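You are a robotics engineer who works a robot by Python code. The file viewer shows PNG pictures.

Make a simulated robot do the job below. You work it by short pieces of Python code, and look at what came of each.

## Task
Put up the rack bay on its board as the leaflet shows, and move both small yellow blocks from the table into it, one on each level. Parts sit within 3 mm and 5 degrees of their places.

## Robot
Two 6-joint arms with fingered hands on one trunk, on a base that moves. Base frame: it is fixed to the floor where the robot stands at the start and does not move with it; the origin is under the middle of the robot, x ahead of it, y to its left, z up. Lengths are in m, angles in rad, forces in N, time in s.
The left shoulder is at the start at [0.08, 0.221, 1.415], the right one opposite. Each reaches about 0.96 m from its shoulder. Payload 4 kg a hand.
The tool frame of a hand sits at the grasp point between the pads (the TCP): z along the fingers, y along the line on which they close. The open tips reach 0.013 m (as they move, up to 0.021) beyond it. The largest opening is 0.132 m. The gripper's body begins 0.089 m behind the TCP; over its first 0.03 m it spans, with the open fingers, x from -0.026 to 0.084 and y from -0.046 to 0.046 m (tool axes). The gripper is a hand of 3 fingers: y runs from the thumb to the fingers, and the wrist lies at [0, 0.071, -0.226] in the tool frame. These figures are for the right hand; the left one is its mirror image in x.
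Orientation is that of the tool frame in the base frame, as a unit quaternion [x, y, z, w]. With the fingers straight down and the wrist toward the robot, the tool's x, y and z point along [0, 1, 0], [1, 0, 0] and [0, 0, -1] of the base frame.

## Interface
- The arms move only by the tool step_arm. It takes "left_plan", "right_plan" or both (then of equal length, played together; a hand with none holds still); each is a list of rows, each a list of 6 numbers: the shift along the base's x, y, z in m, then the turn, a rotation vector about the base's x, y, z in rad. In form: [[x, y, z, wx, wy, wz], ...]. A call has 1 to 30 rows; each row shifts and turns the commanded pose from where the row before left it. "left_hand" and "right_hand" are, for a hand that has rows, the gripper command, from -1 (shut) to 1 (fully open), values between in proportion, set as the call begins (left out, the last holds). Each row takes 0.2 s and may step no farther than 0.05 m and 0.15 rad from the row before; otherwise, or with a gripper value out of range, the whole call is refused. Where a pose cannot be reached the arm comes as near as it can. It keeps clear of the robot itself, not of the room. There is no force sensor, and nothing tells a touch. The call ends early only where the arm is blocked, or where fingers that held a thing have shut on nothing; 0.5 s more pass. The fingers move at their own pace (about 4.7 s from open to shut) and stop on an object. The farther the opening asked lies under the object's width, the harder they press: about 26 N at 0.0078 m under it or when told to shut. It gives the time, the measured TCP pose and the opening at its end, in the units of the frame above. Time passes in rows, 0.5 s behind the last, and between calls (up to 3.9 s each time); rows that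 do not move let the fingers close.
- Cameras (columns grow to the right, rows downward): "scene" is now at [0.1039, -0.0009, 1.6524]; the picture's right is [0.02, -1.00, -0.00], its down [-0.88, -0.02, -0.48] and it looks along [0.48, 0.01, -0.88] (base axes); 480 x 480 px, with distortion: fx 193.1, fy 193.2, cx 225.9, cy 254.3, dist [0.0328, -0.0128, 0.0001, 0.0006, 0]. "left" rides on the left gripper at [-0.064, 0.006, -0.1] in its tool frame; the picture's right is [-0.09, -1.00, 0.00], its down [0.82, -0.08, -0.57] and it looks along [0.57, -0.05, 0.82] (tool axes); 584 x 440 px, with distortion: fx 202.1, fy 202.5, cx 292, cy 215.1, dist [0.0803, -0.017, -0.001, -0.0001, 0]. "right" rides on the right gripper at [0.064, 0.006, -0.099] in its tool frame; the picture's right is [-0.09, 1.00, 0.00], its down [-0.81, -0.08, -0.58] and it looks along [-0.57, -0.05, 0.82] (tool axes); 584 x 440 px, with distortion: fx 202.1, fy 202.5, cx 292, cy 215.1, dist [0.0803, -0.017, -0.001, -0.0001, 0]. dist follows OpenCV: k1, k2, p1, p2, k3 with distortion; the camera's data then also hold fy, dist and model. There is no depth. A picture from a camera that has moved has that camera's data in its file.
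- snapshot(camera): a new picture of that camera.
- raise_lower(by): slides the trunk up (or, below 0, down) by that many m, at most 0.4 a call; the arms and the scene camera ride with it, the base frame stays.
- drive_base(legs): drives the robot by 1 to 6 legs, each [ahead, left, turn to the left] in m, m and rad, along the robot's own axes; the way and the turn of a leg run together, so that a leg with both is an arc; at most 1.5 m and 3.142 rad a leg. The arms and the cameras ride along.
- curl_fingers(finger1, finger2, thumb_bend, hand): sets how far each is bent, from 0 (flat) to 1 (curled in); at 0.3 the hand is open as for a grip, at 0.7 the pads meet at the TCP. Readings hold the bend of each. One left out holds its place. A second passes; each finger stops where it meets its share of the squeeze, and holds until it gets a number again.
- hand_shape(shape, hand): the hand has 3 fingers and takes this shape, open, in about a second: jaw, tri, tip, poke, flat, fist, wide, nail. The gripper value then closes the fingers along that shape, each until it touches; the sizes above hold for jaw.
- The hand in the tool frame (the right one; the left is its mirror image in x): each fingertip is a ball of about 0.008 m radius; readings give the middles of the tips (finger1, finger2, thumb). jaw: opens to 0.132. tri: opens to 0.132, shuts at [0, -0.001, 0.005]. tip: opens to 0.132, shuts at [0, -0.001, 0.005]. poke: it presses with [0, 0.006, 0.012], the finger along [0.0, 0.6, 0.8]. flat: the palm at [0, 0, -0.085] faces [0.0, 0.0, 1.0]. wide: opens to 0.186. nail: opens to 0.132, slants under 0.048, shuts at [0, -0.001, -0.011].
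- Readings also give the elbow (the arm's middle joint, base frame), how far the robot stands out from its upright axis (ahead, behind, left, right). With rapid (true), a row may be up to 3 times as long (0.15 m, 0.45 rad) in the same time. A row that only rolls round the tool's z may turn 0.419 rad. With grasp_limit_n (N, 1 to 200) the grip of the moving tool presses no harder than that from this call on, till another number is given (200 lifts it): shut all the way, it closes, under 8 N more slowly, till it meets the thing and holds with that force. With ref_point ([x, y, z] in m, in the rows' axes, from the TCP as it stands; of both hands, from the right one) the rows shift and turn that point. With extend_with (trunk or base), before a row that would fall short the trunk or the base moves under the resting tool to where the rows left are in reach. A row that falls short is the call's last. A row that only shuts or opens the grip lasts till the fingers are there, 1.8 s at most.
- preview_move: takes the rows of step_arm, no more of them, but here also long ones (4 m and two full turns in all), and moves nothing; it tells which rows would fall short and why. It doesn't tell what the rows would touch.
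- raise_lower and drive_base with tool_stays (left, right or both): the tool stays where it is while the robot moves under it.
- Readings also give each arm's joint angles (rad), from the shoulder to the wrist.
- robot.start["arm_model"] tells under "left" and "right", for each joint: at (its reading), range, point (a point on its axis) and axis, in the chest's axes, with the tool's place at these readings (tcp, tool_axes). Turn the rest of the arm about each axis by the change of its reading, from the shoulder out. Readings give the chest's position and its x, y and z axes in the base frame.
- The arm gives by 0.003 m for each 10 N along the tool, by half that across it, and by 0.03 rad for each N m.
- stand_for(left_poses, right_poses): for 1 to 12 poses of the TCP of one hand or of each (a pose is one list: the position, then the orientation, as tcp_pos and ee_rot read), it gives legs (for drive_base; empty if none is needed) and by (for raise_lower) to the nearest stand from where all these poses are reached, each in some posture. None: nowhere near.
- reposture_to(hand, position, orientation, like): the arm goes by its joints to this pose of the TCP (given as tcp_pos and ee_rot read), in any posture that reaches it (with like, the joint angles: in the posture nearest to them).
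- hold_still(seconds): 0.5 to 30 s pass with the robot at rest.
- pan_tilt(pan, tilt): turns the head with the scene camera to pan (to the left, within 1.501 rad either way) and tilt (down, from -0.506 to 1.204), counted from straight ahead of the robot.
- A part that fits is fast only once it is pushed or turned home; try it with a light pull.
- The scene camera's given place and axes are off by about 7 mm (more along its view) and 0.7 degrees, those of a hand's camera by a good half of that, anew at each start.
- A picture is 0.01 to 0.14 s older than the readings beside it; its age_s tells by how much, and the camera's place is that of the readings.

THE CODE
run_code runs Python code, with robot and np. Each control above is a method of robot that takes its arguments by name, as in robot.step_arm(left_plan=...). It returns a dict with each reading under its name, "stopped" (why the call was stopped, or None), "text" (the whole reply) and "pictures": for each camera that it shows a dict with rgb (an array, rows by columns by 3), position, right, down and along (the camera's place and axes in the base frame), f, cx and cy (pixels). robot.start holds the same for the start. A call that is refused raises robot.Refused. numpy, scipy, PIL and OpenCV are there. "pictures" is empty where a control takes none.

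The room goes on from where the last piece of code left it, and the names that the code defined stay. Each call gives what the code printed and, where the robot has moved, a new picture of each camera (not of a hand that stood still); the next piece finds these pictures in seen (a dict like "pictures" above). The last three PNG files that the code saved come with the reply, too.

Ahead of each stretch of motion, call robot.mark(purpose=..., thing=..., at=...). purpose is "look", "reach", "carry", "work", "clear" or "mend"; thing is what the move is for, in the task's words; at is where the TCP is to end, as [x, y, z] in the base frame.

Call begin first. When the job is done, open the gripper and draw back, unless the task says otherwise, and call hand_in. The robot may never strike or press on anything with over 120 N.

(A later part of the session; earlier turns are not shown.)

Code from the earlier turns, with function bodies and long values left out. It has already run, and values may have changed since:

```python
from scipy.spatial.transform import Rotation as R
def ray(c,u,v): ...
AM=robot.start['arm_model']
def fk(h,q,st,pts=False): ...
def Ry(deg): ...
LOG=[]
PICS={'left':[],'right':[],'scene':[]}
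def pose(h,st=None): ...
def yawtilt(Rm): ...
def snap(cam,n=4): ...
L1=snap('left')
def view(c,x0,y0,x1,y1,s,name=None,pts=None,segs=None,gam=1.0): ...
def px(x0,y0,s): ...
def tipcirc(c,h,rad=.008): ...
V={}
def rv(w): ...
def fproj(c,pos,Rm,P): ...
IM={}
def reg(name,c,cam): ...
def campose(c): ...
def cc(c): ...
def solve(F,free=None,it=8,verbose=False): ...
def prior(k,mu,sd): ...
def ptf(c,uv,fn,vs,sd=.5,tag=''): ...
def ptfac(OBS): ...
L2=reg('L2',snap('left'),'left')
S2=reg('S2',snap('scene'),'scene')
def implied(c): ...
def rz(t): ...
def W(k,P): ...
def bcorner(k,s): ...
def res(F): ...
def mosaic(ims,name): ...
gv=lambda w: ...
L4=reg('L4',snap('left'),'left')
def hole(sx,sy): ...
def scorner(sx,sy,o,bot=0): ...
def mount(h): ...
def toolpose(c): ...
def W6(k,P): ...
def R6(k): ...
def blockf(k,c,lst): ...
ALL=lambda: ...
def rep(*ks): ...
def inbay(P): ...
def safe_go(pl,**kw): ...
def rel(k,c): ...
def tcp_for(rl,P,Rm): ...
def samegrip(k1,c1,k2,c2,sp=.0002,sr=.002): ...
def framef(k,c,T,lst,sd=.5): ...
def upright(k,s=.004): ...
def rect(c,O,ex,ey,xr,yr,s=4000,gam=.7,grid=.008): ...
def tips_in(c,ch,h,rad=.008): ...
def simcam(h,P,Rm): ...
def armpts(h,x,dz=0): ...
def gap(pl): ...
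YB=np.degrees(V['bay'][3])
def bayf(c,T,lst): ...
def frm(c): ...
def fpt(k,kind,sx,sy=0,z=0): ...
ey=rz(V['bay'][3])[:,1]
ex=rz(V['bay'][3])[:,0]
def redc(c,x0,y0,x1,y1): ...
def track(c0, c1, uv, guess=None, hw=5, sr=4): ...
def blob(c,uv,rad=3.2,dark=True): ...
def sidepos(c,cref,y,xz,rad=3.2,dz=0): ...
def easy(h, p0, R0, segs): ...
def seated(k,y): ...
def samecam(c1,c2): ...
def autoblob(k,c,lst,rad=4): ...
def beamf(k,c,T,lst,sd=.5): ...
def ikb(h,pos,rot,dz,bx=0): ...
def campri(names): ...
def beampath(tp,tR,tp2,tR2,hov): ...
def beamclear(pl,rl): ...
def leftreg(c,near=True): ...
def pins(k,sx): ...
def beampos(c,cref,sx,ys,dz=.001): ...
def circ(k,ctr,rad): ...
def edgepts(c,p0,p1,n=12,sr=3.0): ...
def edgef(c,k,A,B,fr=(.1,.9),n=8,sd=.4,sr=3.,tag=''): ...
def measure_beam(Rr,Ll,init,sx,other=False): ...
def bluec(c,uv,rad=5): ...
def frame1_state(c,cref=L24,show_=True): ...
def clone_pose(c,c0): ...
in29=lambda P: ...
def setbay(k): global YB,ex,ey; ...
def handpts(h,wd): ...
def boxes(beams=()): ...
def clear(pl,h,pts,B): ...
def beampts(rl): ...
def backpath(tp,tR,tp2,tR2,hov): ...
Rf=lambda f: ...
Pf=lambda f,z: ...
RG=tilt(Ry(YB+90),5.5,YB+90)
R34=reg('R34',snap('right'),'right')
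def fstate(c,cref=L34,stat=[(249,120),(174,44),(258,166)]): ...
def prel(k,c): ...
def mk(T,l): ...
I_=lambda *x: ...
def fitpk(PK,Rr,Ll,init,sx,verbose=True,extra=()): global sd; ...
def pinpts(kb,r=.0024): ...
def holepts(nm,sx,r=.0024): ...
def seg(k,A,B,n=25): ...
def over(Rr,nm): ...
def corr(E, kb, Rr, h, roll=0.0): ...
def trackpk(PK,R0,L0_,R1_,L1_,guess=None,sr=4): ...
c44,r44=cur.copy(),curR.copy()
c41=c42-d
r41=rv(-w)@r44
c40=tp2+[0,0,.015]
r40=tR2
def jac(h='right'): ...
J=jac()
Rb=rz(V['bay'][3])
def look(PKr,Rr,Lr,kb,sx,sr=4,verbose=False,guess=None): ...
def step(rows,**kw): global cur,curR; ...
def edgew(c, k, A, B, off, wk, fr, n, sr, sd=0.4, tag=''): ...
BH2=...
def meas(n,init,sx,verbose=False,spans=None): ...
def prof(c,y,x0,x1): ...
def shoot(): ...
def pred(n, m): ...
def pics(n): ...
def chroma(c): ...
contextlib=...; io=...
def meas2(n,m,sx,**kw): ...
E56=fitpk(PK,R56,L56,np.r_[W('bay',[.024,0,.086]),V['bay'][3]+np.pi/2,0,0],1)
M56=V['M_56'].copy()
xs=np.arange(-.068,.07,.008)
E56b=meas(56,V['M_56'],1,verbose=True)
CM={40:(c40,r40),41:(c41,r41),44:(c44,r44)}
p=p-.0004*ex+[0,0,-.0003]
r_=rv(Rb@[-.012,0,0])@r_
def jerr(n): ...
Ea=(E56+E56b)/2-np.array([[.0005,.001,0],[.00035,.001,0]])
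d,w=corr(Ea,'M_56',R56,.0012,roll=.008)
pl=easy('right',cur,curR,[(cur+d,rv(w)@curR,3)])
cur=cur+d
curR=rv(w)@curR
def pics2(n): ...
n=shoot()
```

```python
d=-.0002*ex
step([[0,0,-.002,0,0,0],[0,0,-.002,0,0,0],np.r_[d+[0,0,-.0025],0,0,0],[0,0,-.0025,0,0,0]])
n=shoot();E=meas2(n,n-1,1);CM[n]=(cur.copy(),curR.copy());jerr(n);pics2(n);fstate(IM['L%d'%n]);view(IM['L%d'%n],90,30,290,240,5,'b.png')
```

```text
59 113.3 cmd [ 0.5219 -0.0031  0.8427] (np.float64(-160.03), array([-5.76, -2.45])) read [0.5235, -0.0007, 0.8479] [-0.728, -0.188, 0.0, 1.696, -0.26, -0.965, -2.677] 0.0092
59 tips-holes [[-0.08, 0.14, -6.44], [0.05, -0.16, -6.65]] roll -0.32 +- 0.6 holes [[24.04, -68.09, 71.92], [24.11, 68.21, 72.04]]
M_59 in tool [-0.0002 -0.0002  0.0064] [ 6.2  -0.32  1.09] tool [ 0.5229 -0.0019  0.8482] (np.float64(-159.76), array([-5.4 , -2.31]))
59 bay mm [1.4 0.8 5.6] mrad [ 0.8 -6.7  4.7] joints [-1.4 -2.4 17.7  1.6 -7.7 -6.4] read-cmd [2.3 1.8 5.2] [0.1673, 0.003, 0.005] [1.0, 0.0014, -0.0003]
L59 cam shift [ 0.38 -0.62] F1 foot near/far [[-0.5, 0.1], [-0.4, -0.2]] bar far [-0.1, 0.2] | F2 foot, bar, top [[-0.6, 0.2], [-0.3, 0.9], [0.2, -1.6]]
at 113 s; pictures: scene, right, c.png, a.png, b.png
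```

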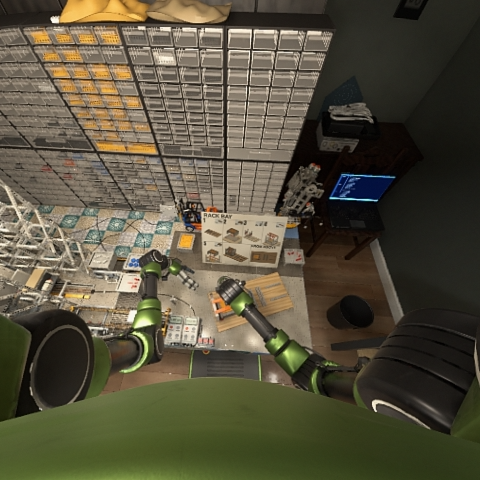

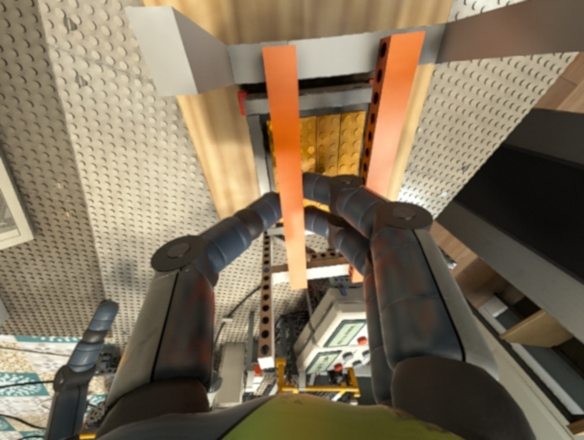

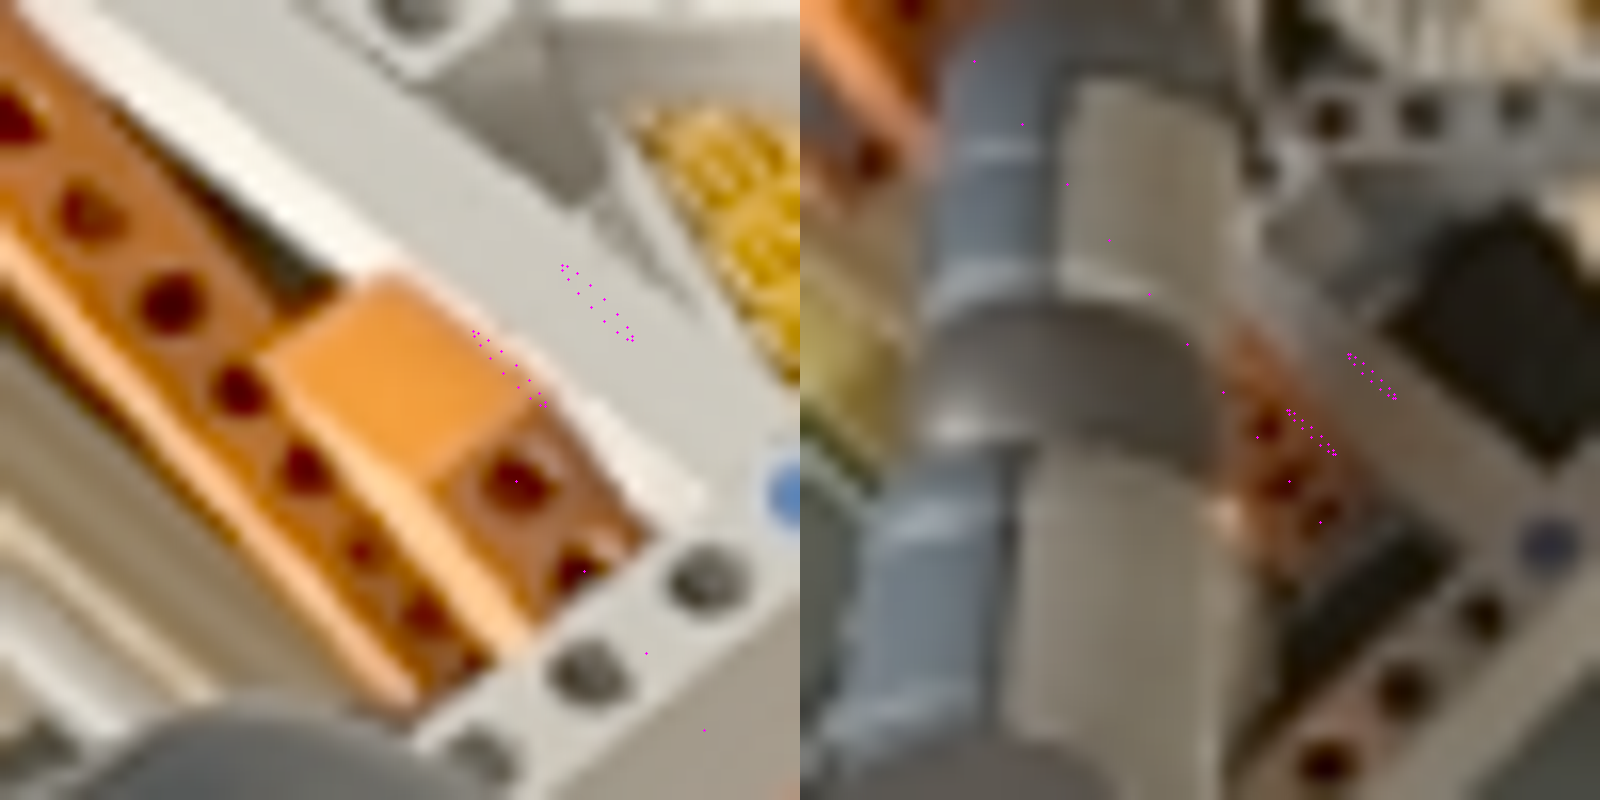

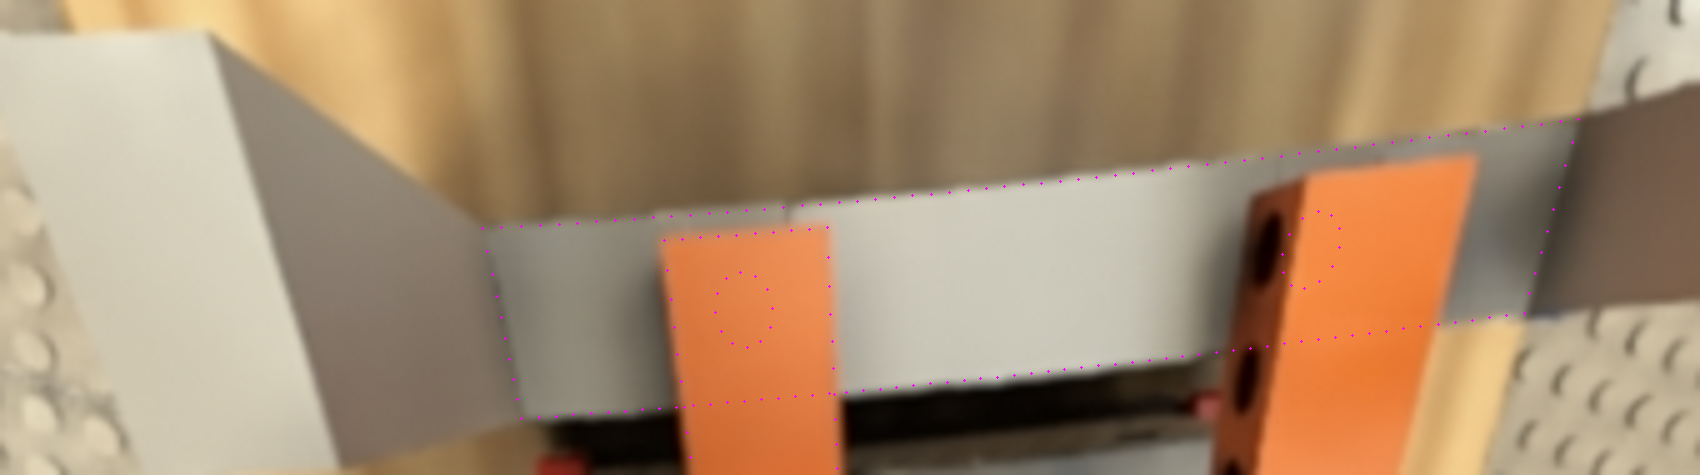

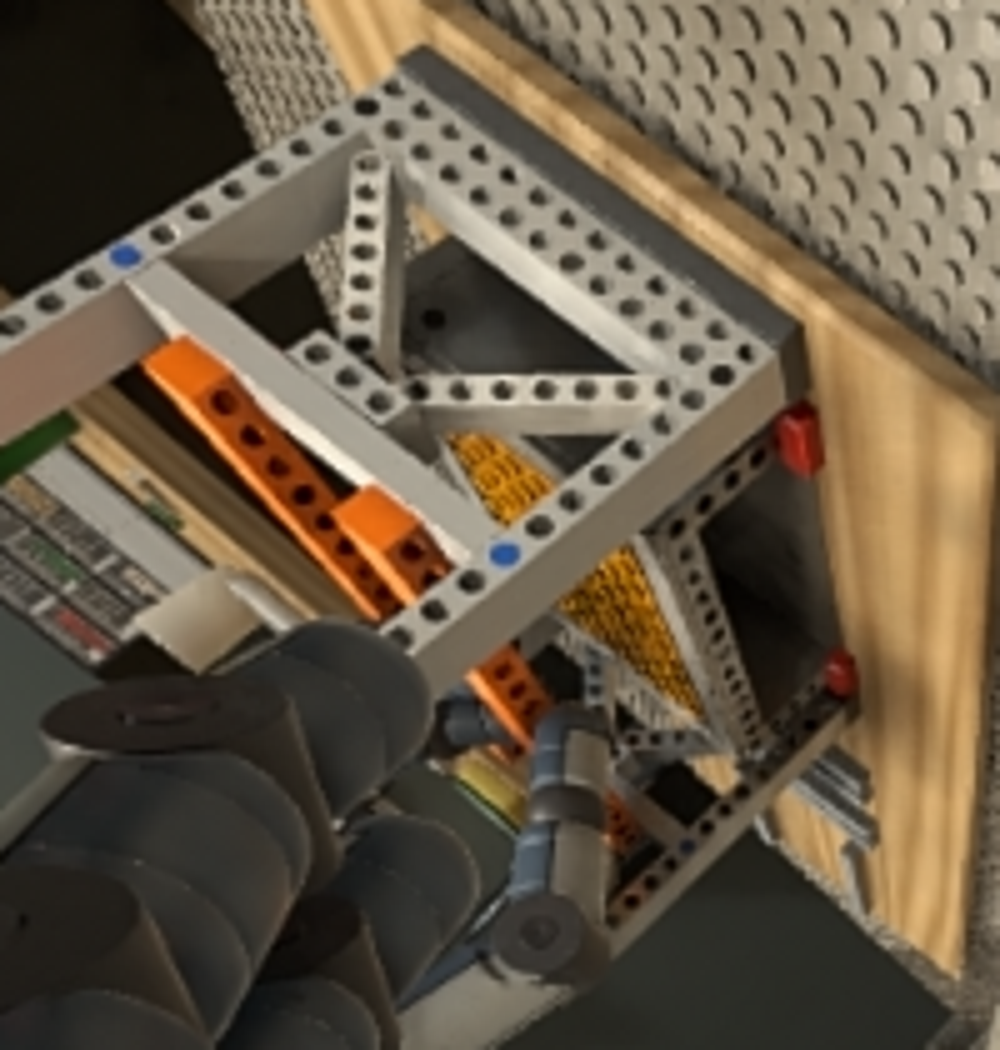

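```python
step([np.r_[.0001*ex+[0,0,.0037],0,0,0],[0,0,.0034,0,0,0]])
BH2[1]=[(.068,3.6),(.02,2.6),(-.068,1.5),(-.06,1.5),(-.052,1.5)]
n=shoot();E=meas2(n,n-1,1);CM[n]=(cur.copy(),curR.copy());jerr(n);pics2(n);fstate(IM['L%d'%n]);view(IM['L%d'%n],0,0,584,440,2,'b.png')
```

```text
60 114.0 cmd [ 0.522  -0.0031  0.8498] (np.float64(-160.03), array([-5.76, -2.45])) read [0.5224, -0.0021, 0.8491] [-0.73, -0.192, 0.0, 1.707, -0.26, -0.974, -2.676] 0.0092
60 tips-holes [[-0.25, 0.15, -6.76], [0.03, -0.13, -6.51]] roll -0.2 +- 0.6 holes [[24.02, -68.08, 71.93], [24.13, 68.2, 72.03]]
M_60 in tool [-0.0003 -0.0007  0.0075] [ 6.3  -0.58  1.08] tool [ 0.5226 -0.0021  0.8493] (np.float64(-159.84), array([-5.59, -2.46]))
60 bay mm [ 0.9  0.7 -0.5] mrad [-0.7 -2.8  3.4] joints [-1.9  1.6 -3.2 -1.6  4.2 -0.4] read-cmd [ 0.7  0.8 -0.7] [0.1674, 0.003, 0.005] [1.0, 0.0016, -0.0019]
L60 cam shift [-0.75 -1.  ] F1 foot near/far [[-0.9, -0.0], [-0.6, -0.2]] bar far [-0.7, 0.4] | F2 foot, bar, top [[-0.2, -0.1], [-0.3, 0.4], [0.5, -1.3]]
at 114 s; pictures: scene, c.png, a.png, b.png
```

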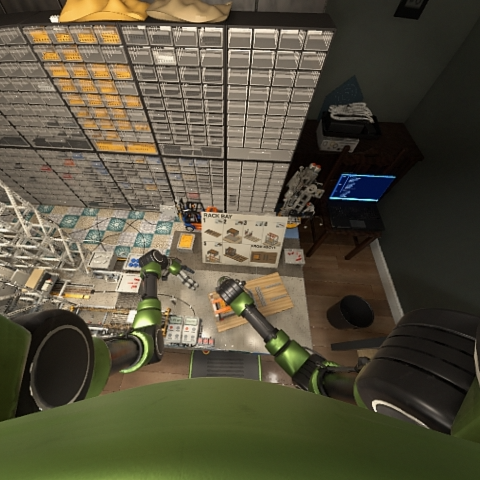

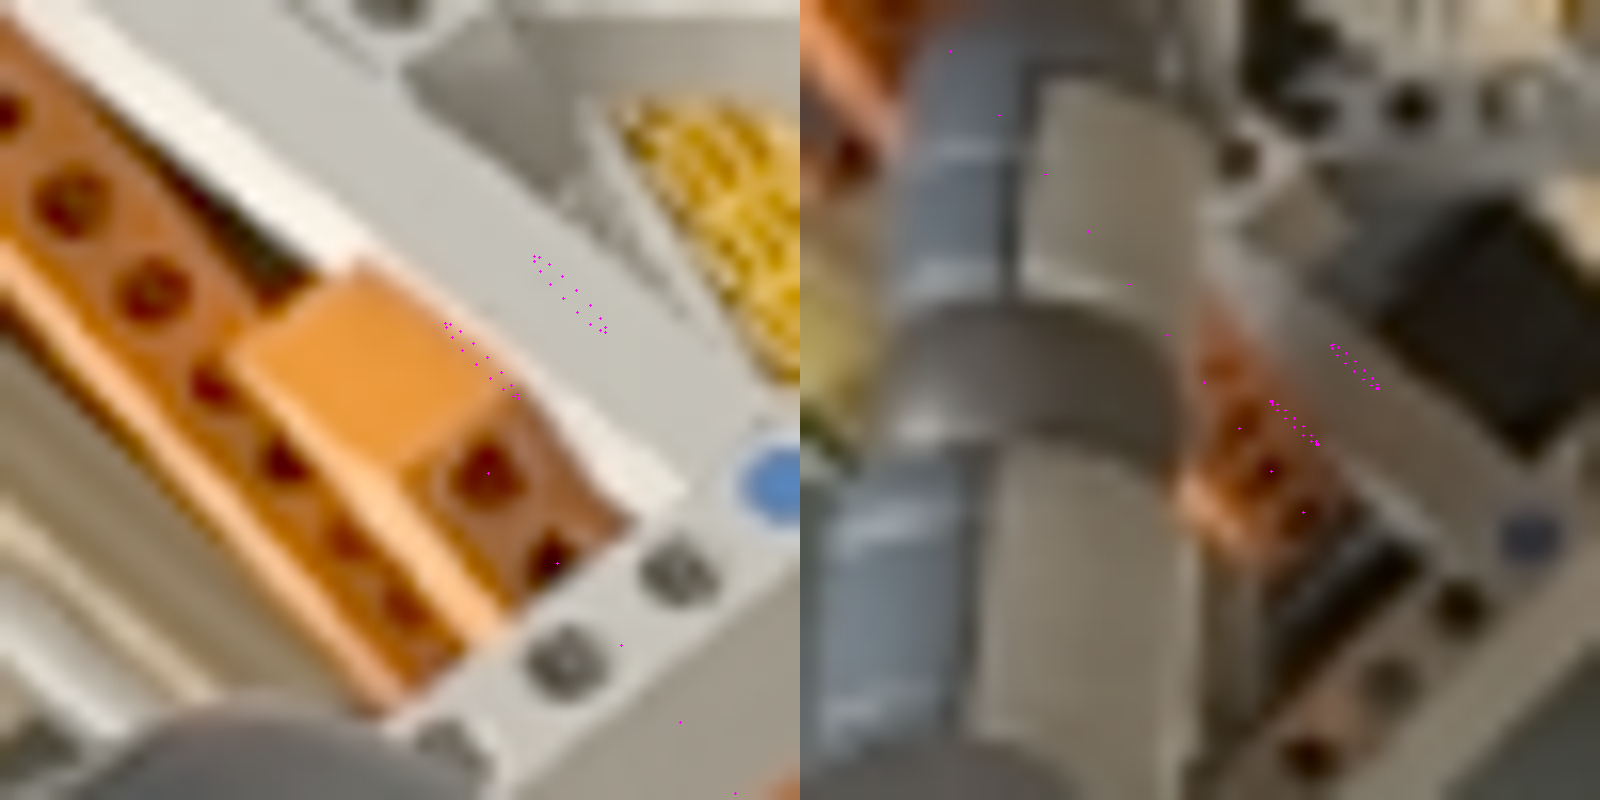

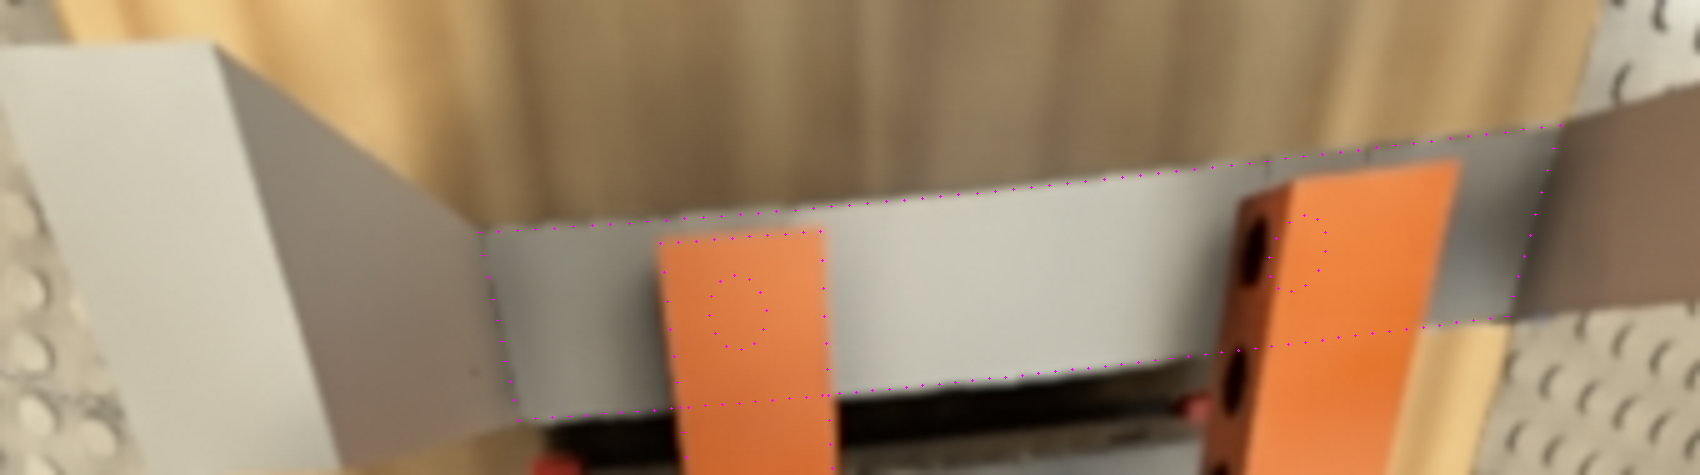

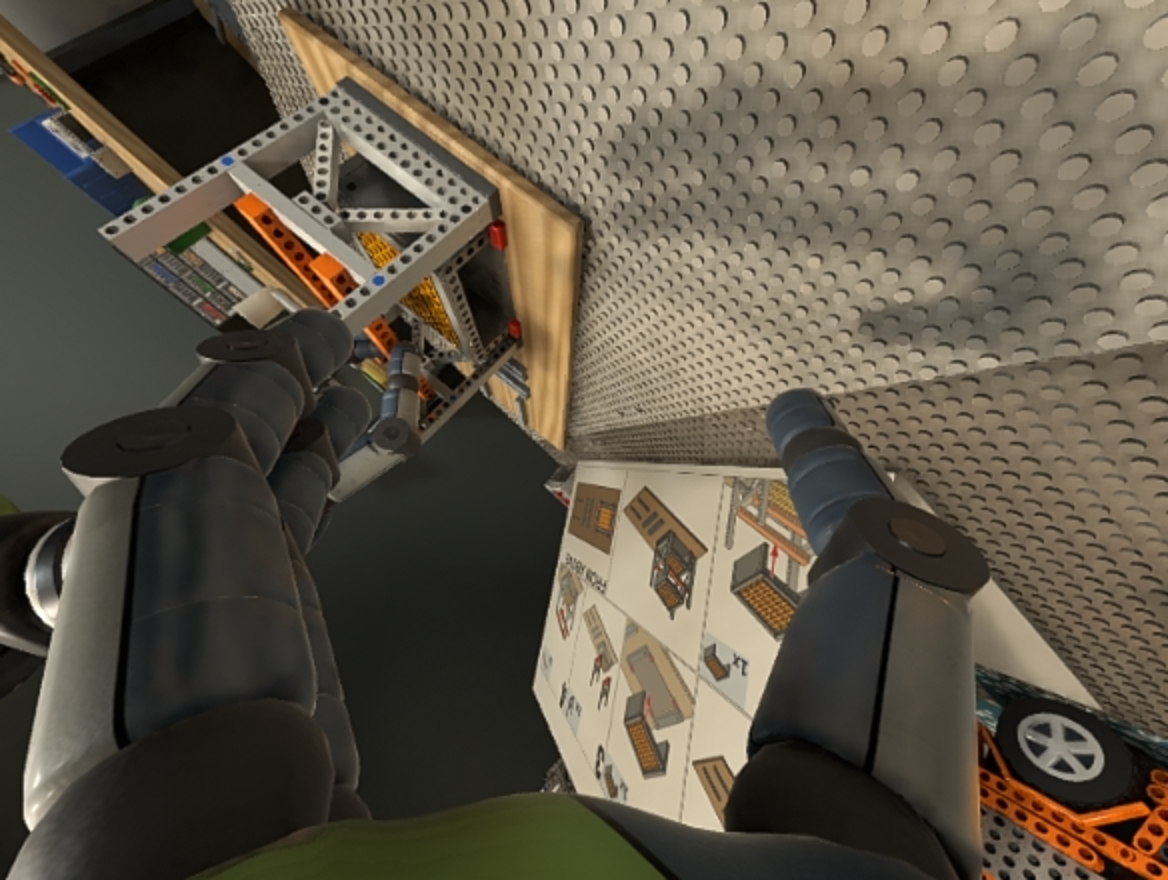

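```python
S60=snap('scene',8);view(S60,130,190,310,350,7,'a.png')
mosaic([view(L1,0,0,584,440,1),view(L2,0,0,584,440,1),view(R34,0,0,584,440,1)],'b.png')
print(V['B2'],V['bd'],np.array(AM['left']['range']).round(2).tolist())
print('block1 in tool',rel('B1_4',L4)[0],yawtilt(toolpose(L4)[1]),np.degrees(V['B1_4'][3]),[ (l['time_s'],l['left_gripper_width'],l['left_tcp_pos']) for l in LOG if 5<l['time_s']<22])
yb2=np.degrees(V['B2'][3])
for dz in(.0,-.02,-.03,-.04,-.05,-.07):
    print(dz,'grasp',ikb('left',[.8635,.2433,.793],Ry(yb2),dz,.167),'hover',ikb('left',[.8635,.2433,.84],Ry(yb2),dz,.167)[0])
for dz in(-.04,0,.05,.1,.13):
    print(dz,'place',ikb('left',np.r_[V['bay'][:2],.895],Ry(YB-180),dz,.167),'over',ikb('left',np.r_[V['bay'][:2],.96],Ry(YB-180),dz,.167),'alt',ikb('left',np.r_[V['bay'][:2],.895],Ry(YB),dz,.167)[0])
```

```text
[ 0.8635  0.2433  0.7499 -1.6706  0.0001  0.    ] [0.0435 0.0517 0.0459] [[-1.87, 1.87], [-1.15, 2.16], [0.0, 0.0], [0.03, 2.57], [-2.86, 2.86], [-2.01, 2.01], [-3.0, 3.0]]
block1 in tool [-0.0007  0.0014  0.036 ] (np.float64(-83.52), array([ 0.07, -0.01])) 6.641552153362257 [(7.0, 0.1321, [0.6545, 0.2396, 0.8407]), (8.3, 0.1207, [0.6518, 0.2415, 0.7856]), (9.9, 0.1009, [0.6518, 0.2413, 0.7855]), (12.5, 0.1005, [0.5308, 0.0253, 0.841]), (13.9, 0.1005, [0.53, 0.0259, 0.8406]), (15.2, 0.1005, [0.502, -0.0117, 0.8105]), (16.3, 0.1002, [0.503, -0.0114, 0.7994]), (17.4, 0.1204, [0.5042, -0.0126, 0.7976])]
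0.0 grasp (-0.46, array([-0.0816,  0.8924,  0.    ,  0.2116, -0.7614, -1.1975, -1.2666])) hover 0.59
-0.02 grasp (0.36, array([-0.0825,  0.8296, -0.    ,  0.3961, -0.7327, -1.2982, -1.3578])) hover 0.52
-0.03 grasp (0.48, array([-0.0826,  0.7851, -0.    ,  0.5146, -0.7204, -1.3536, -1.4084])) hover 0.49
-0.04 grasp (0.56, array([-0.0826,  0.7579, -0.    ,  0.5971, -0.7132, -1.3953, -1.4455])) hover 0.47
-0.05 grasp (0.58, array([-0.0826,  0.7385,  0.    ,  0.6636, -0.7083, -1.431 , -1.4766])) hover 0.44
-0.07 grasp (0.51, array([-0.0827,  0.7127, -0.    ,  0.7706, -0.7025, -1.4929, -1.5295])) hover 0.39
-0.04 place (0.25, array([-0.944 , -0.1151, -0.    ,  2.16  , -0.6773, -1.7586, -2.0944])) over (0.09, array([-0.9441, -0.0287, -0.    ,  2.2826, -0.7143, -1.9193, -2.2332])) alt -1.94
0 place (0.34, array([-0.9439, -0.1487, -0.    ,  2.0706, -0.6665, -1.6623, -2.0171])) over (0.19, array([-0.944 , -0.0866,  0.    ,  2.2106, -0.6884, -1.8199, -2.1455])) alt -2.03
0.05 place (0.46, array([-0.9439, -0.1715,  0.    ,  1.9445, -0.6635, -1.5449, -1.9252])) over (0.31, array([-0.9439, -0.1378, -0.    ,  2.1054, -0.6697, -1.6981, -2.0456])) alt -2.14
0.1 place (0.58, array([-0.9438, -0.1744, -0.    ,  1.8016, -0.671 , -1.4303, -1.8348])) over (0.43, array([-0.9439, -0.1669,  0.    ,  1.984 , -0.6633, -1.5798, -1.9524])) alt -2.26
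0.13 place (0.64, array([-0.9438, -0.1668,  0.    ,  1.7069, -0.6806, -1.3624, -1.7795])) over (0.5, array([-0.9438, -0.1744,  0.    ,  1.9034, -0.6647, -1.5103, -1.8981])) alt 0.06
at 114 s; pictures: a.png, b.png
```

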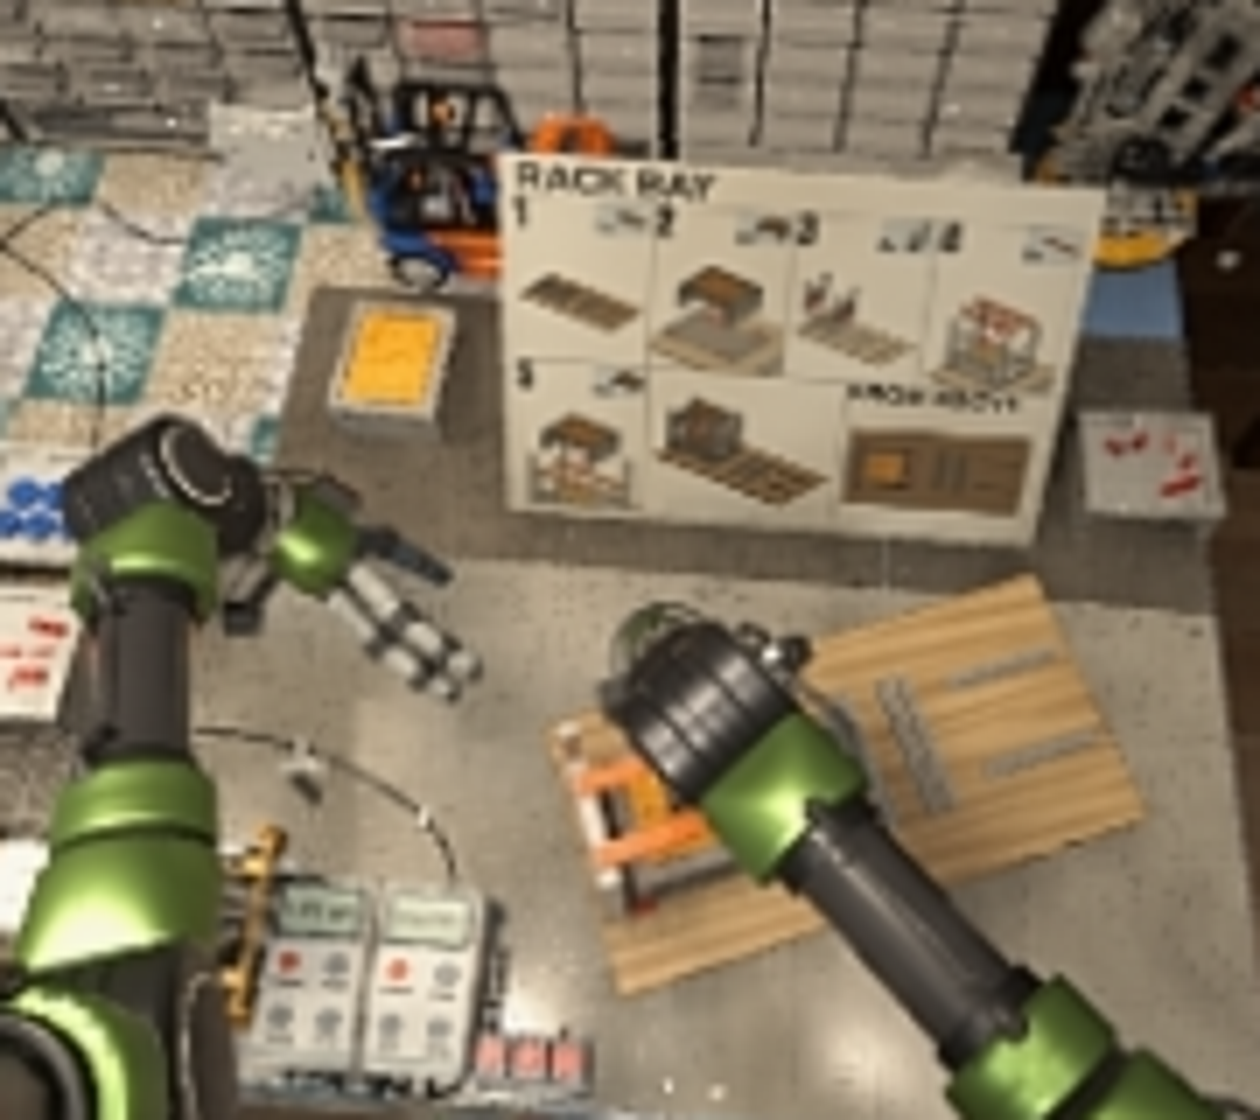

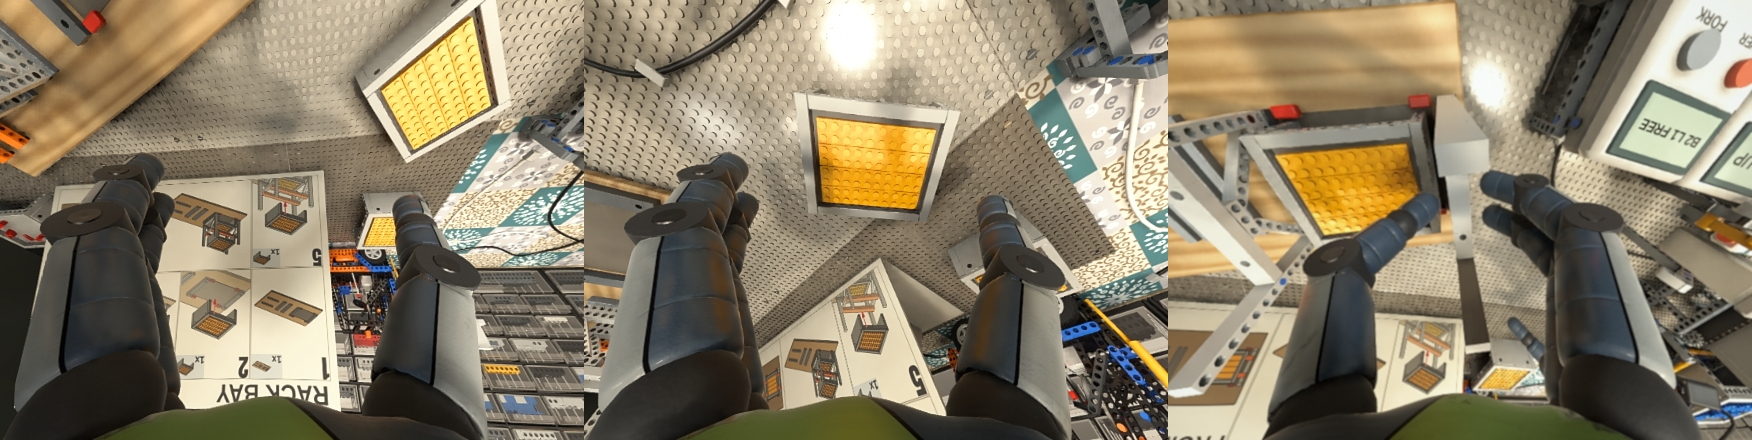

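```python
print([(l['left_gripper_width'],l['left_fingertips']) for l in LOG if 8<l['time_s']<13])
for dz in(.03,0): print('walls grasp',ikb('left',[.8635,.2433,.786],Ry(yb2-90),dz,.167))
Ts=px(130,190,7)
def onz(c,uv,z):
    o,dd=ray(c,*uv);return o+dd*(z-o[2])/dd[2]
print('leaflet bottom',onz(S60,Ts(505,510),.75),'top',onz(S60,Ts(497,153),.98),'block top',[onz(S60,Ts(*u),.796) for u in[(455,305),(432,422),(329,407),(358,298)]])
print(W6('B2',[[sx*.0435,sy*.0517,.046] for sx,sy in((1,1),(1,-1),(-1,-1),(-1,1))]))
print('wheel',onz(S60,Ts(420,290),.75))
def tri(l):
    A=np.zeros((3,3));b=np.zeros(3)
    for c,uv in l:
        o,dd=ray(c,*uv);dd=dd/np.linalg.norm(dd);M=np.eye(3)-np.outer(dd,dd);A+=M;b+=M@o
    return np.linalg.solve(A,b)
print('top-left corner',tri([(S60,Ts(497,153)),(cc(L1),(337,410))]),'bottom',onz(cc(L1),(325,171),.75),onz(cc(L2),(879-584,258),.75))
view(L1,270,150,440,440,4,'a.png');view(L2,260,200,480,400,5,'b.png')
```

```text
[(0.1207, [[-0.0125, 0.0686, 0.0057], [0.0117, 0.0674, 0.0059], [-0.0007, -0.069, 0.0034]]), (0.1009, [[-0.0121, 0.0577, 0.0063], [0.0118, 0.0581, 0.0062], [0.0002, -0.0581, 0.0043]]), (0.1005, [[-0.0121, 0.0577, 0.0063], [0.0118, 0.0581, 0.0062], [0.0002, -0.0581, 0.0043]])]
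walls grasp (-0.4, array([ 0.0498,  0.5551, -0.    ,  0.7241,  0.1707, -0.5948, -3.401 ]))
walls grasp (-0.37, array([ 0.0496,  0.5082, -0.    ,  0.8959,  0.1451, -0.718 , -3.3687]))
leaflet bottom [0.7577 0.1544 0.75  ] top [0.938  0.1504 0.98  ] block top [array([0.9286, 0.2067, 0.796 ]), array([0.8134, 0.2136, 0.796 ]), array([0.8253, 0.2992, 0.796 ]), array([0.9336, 0.2903, 0.796 ])]
[[0.9106 0.1948 0.7959]
 [0.8077 0.2051 0.7959]
 [0.8164 0.2917 0.7959]
 [0.9193 0.2814 0.7959]]
wheel [0.9757 0.2497 0.75  ]
top-left corner [0.9066 0.1367 1.0151] bottom [0.7529 0.1444 0.75  ] [0.7502 0.1362 0.75  ]
at 114 s; pictures: a.png, b.png
```

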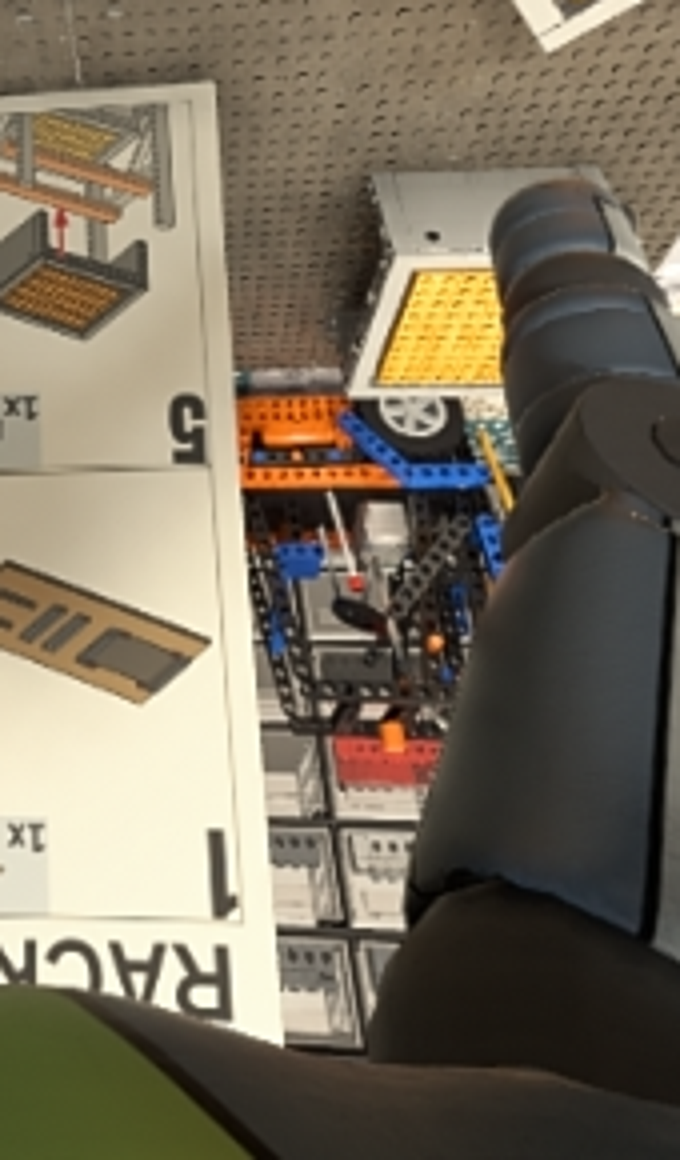

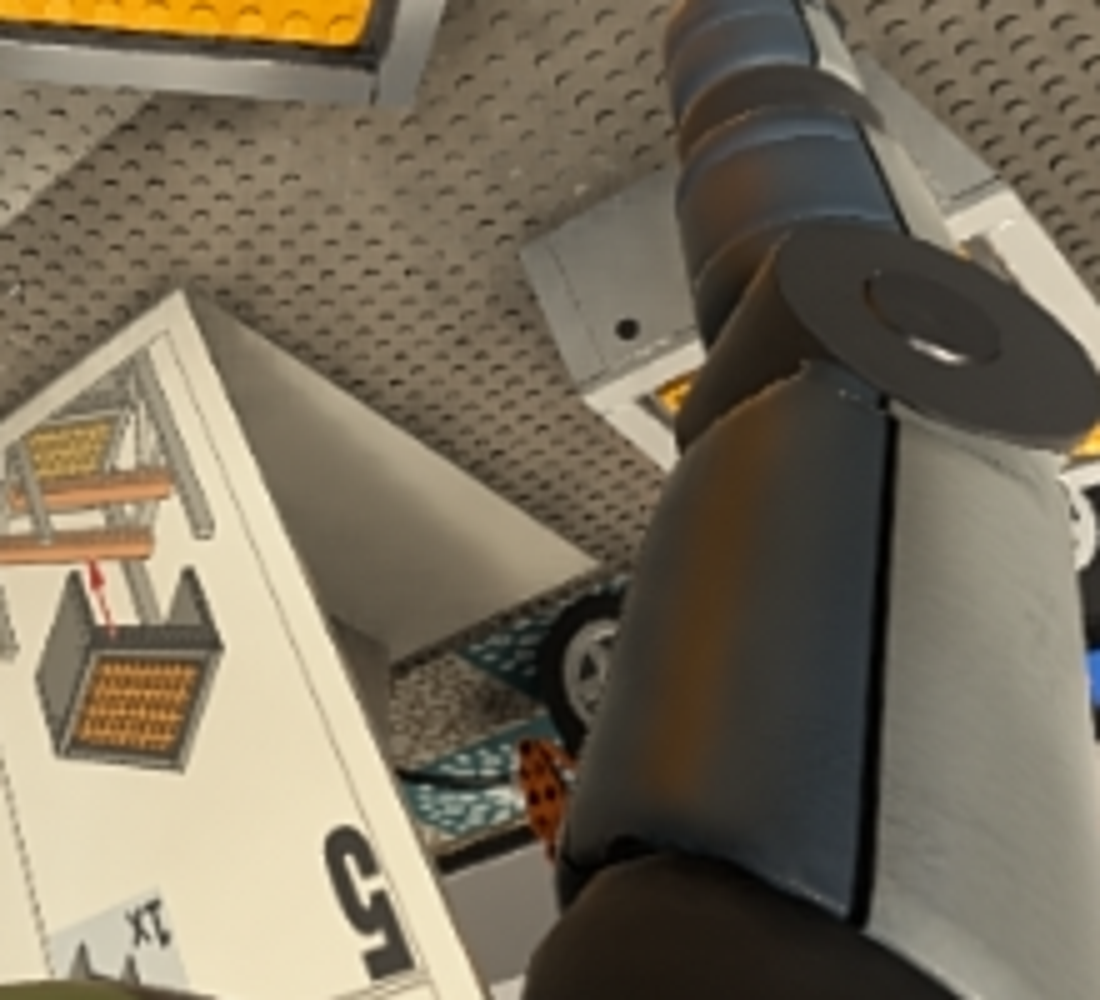

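```python
def lineplane(c,u1,u2):
    o,d1=ray(c,*u1);_,d2=ray(c,*u2);n_=np.cross(d1,d2);n_/=np.linalg.norm(n_);return n_,n_@o
T1=px(270,150,4);T2=px(260,200,5)
PLs=[lineplane(cc(L1),T1(215,84),T1(283,1040)),lineplane(cc(L2),T2(182,289),T2(487,1000)),lineplane(S60,Ts(505,510),Ts(497,153))]
for z in(.75,.85,.95,1.0):
    A=np.array([p[0][:2] for p in PLs[:2]]);b=np.array([p[1]-p[0][2]*z for p in PLs[:2]]);print(z,np.linalg.solve(A,b))
print('digit 5',tri([(cc(L1),T1(188,425)),(cc(L2),T2(370,905)),(S60,Ts(523,377))]),tri([(cc(L1),T1(188,425)),(S60,Ts(523,377))]))
print('digit 1',tri([(cc(L1),T1(220,870)),(S60,Ts(520,212))]),'R',tri([(cc(L1),T1(215,975)),(S60,Ts(528,178))]),'corner',tri([(cc(L1),T1(215,84)),(cc(L2),T2(182,289)),(S60,Ts(505,510))]))
def sproj(c,P):
    Rm=np.array([c['right'],c['down'],c['along']]).T;return fproj(c,np.array(c['position']),Rm,P)
lp,lR=pose('left');rp,rR=pose('right');a=np.linspace(0,2*np.pi,40)
pts=[]
for p_,R_ in((lp,lR),(rp,rR)):
    wr=p_+R_@[0,.071,-.226];v=wr-S60['position'];v/=np.linalg.norm(v);u1=np.cross(v,[0,1,0]);u1/=np.linalg.norm(u1);u2=np.cross(v,u1)
    pts+=[wr+r*(np.cos(t)*u1+np.sin(t)*u2) for t in a for r in(0,.05,.08)]
view(S60,130,230,280,330,9,'a.png',segs=sproj(S60,np.array(pts)))
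S2c=[c for c in PICS['scene']];print(len(S2c))
st=S2['st'];p_=np.array(st['left_tcp_pos']);R_=R.from_quat(st['left_ee_rot']).as_matrix();wr=p_+R_@[0,.071,-.226];v=wr-S2['position'];v/=np.linalg.norm(v);u1=np.cross(v,[0,1,0]);u1/=np.linalg.norm(u1);u2=np.cross(v,u1)
print(p_,yawtilt(R_))
view(S2,120,180,270,310,8,'b.png',segs=sproj(S2,np.array([wr+r*(np.cos(t)*u1+np.sin(t)*u2) for t in a for r in(0,.05,.08)])))
```

```text
0.75 [0.7442 0.1419]
0.85 [0.8022 0.1388]
0.95 [0.8603 0.1358]
1.0 [0.8893 0.1343]
digit 5 [0.8098 0.126  0.8653] [0.8173 0.1276 0.8595]
digit 1 [0.8851 0.1245 0.9773] R [0.8971 0.1188 1.0008] corner [0.7461 0.1465 0.7615]
6
[0.6545 0.2396 0.8407] (np.float64(-145.69), array([-0.2 ,  0.11]))
at 114 s; pictures: a.png, b.png
```

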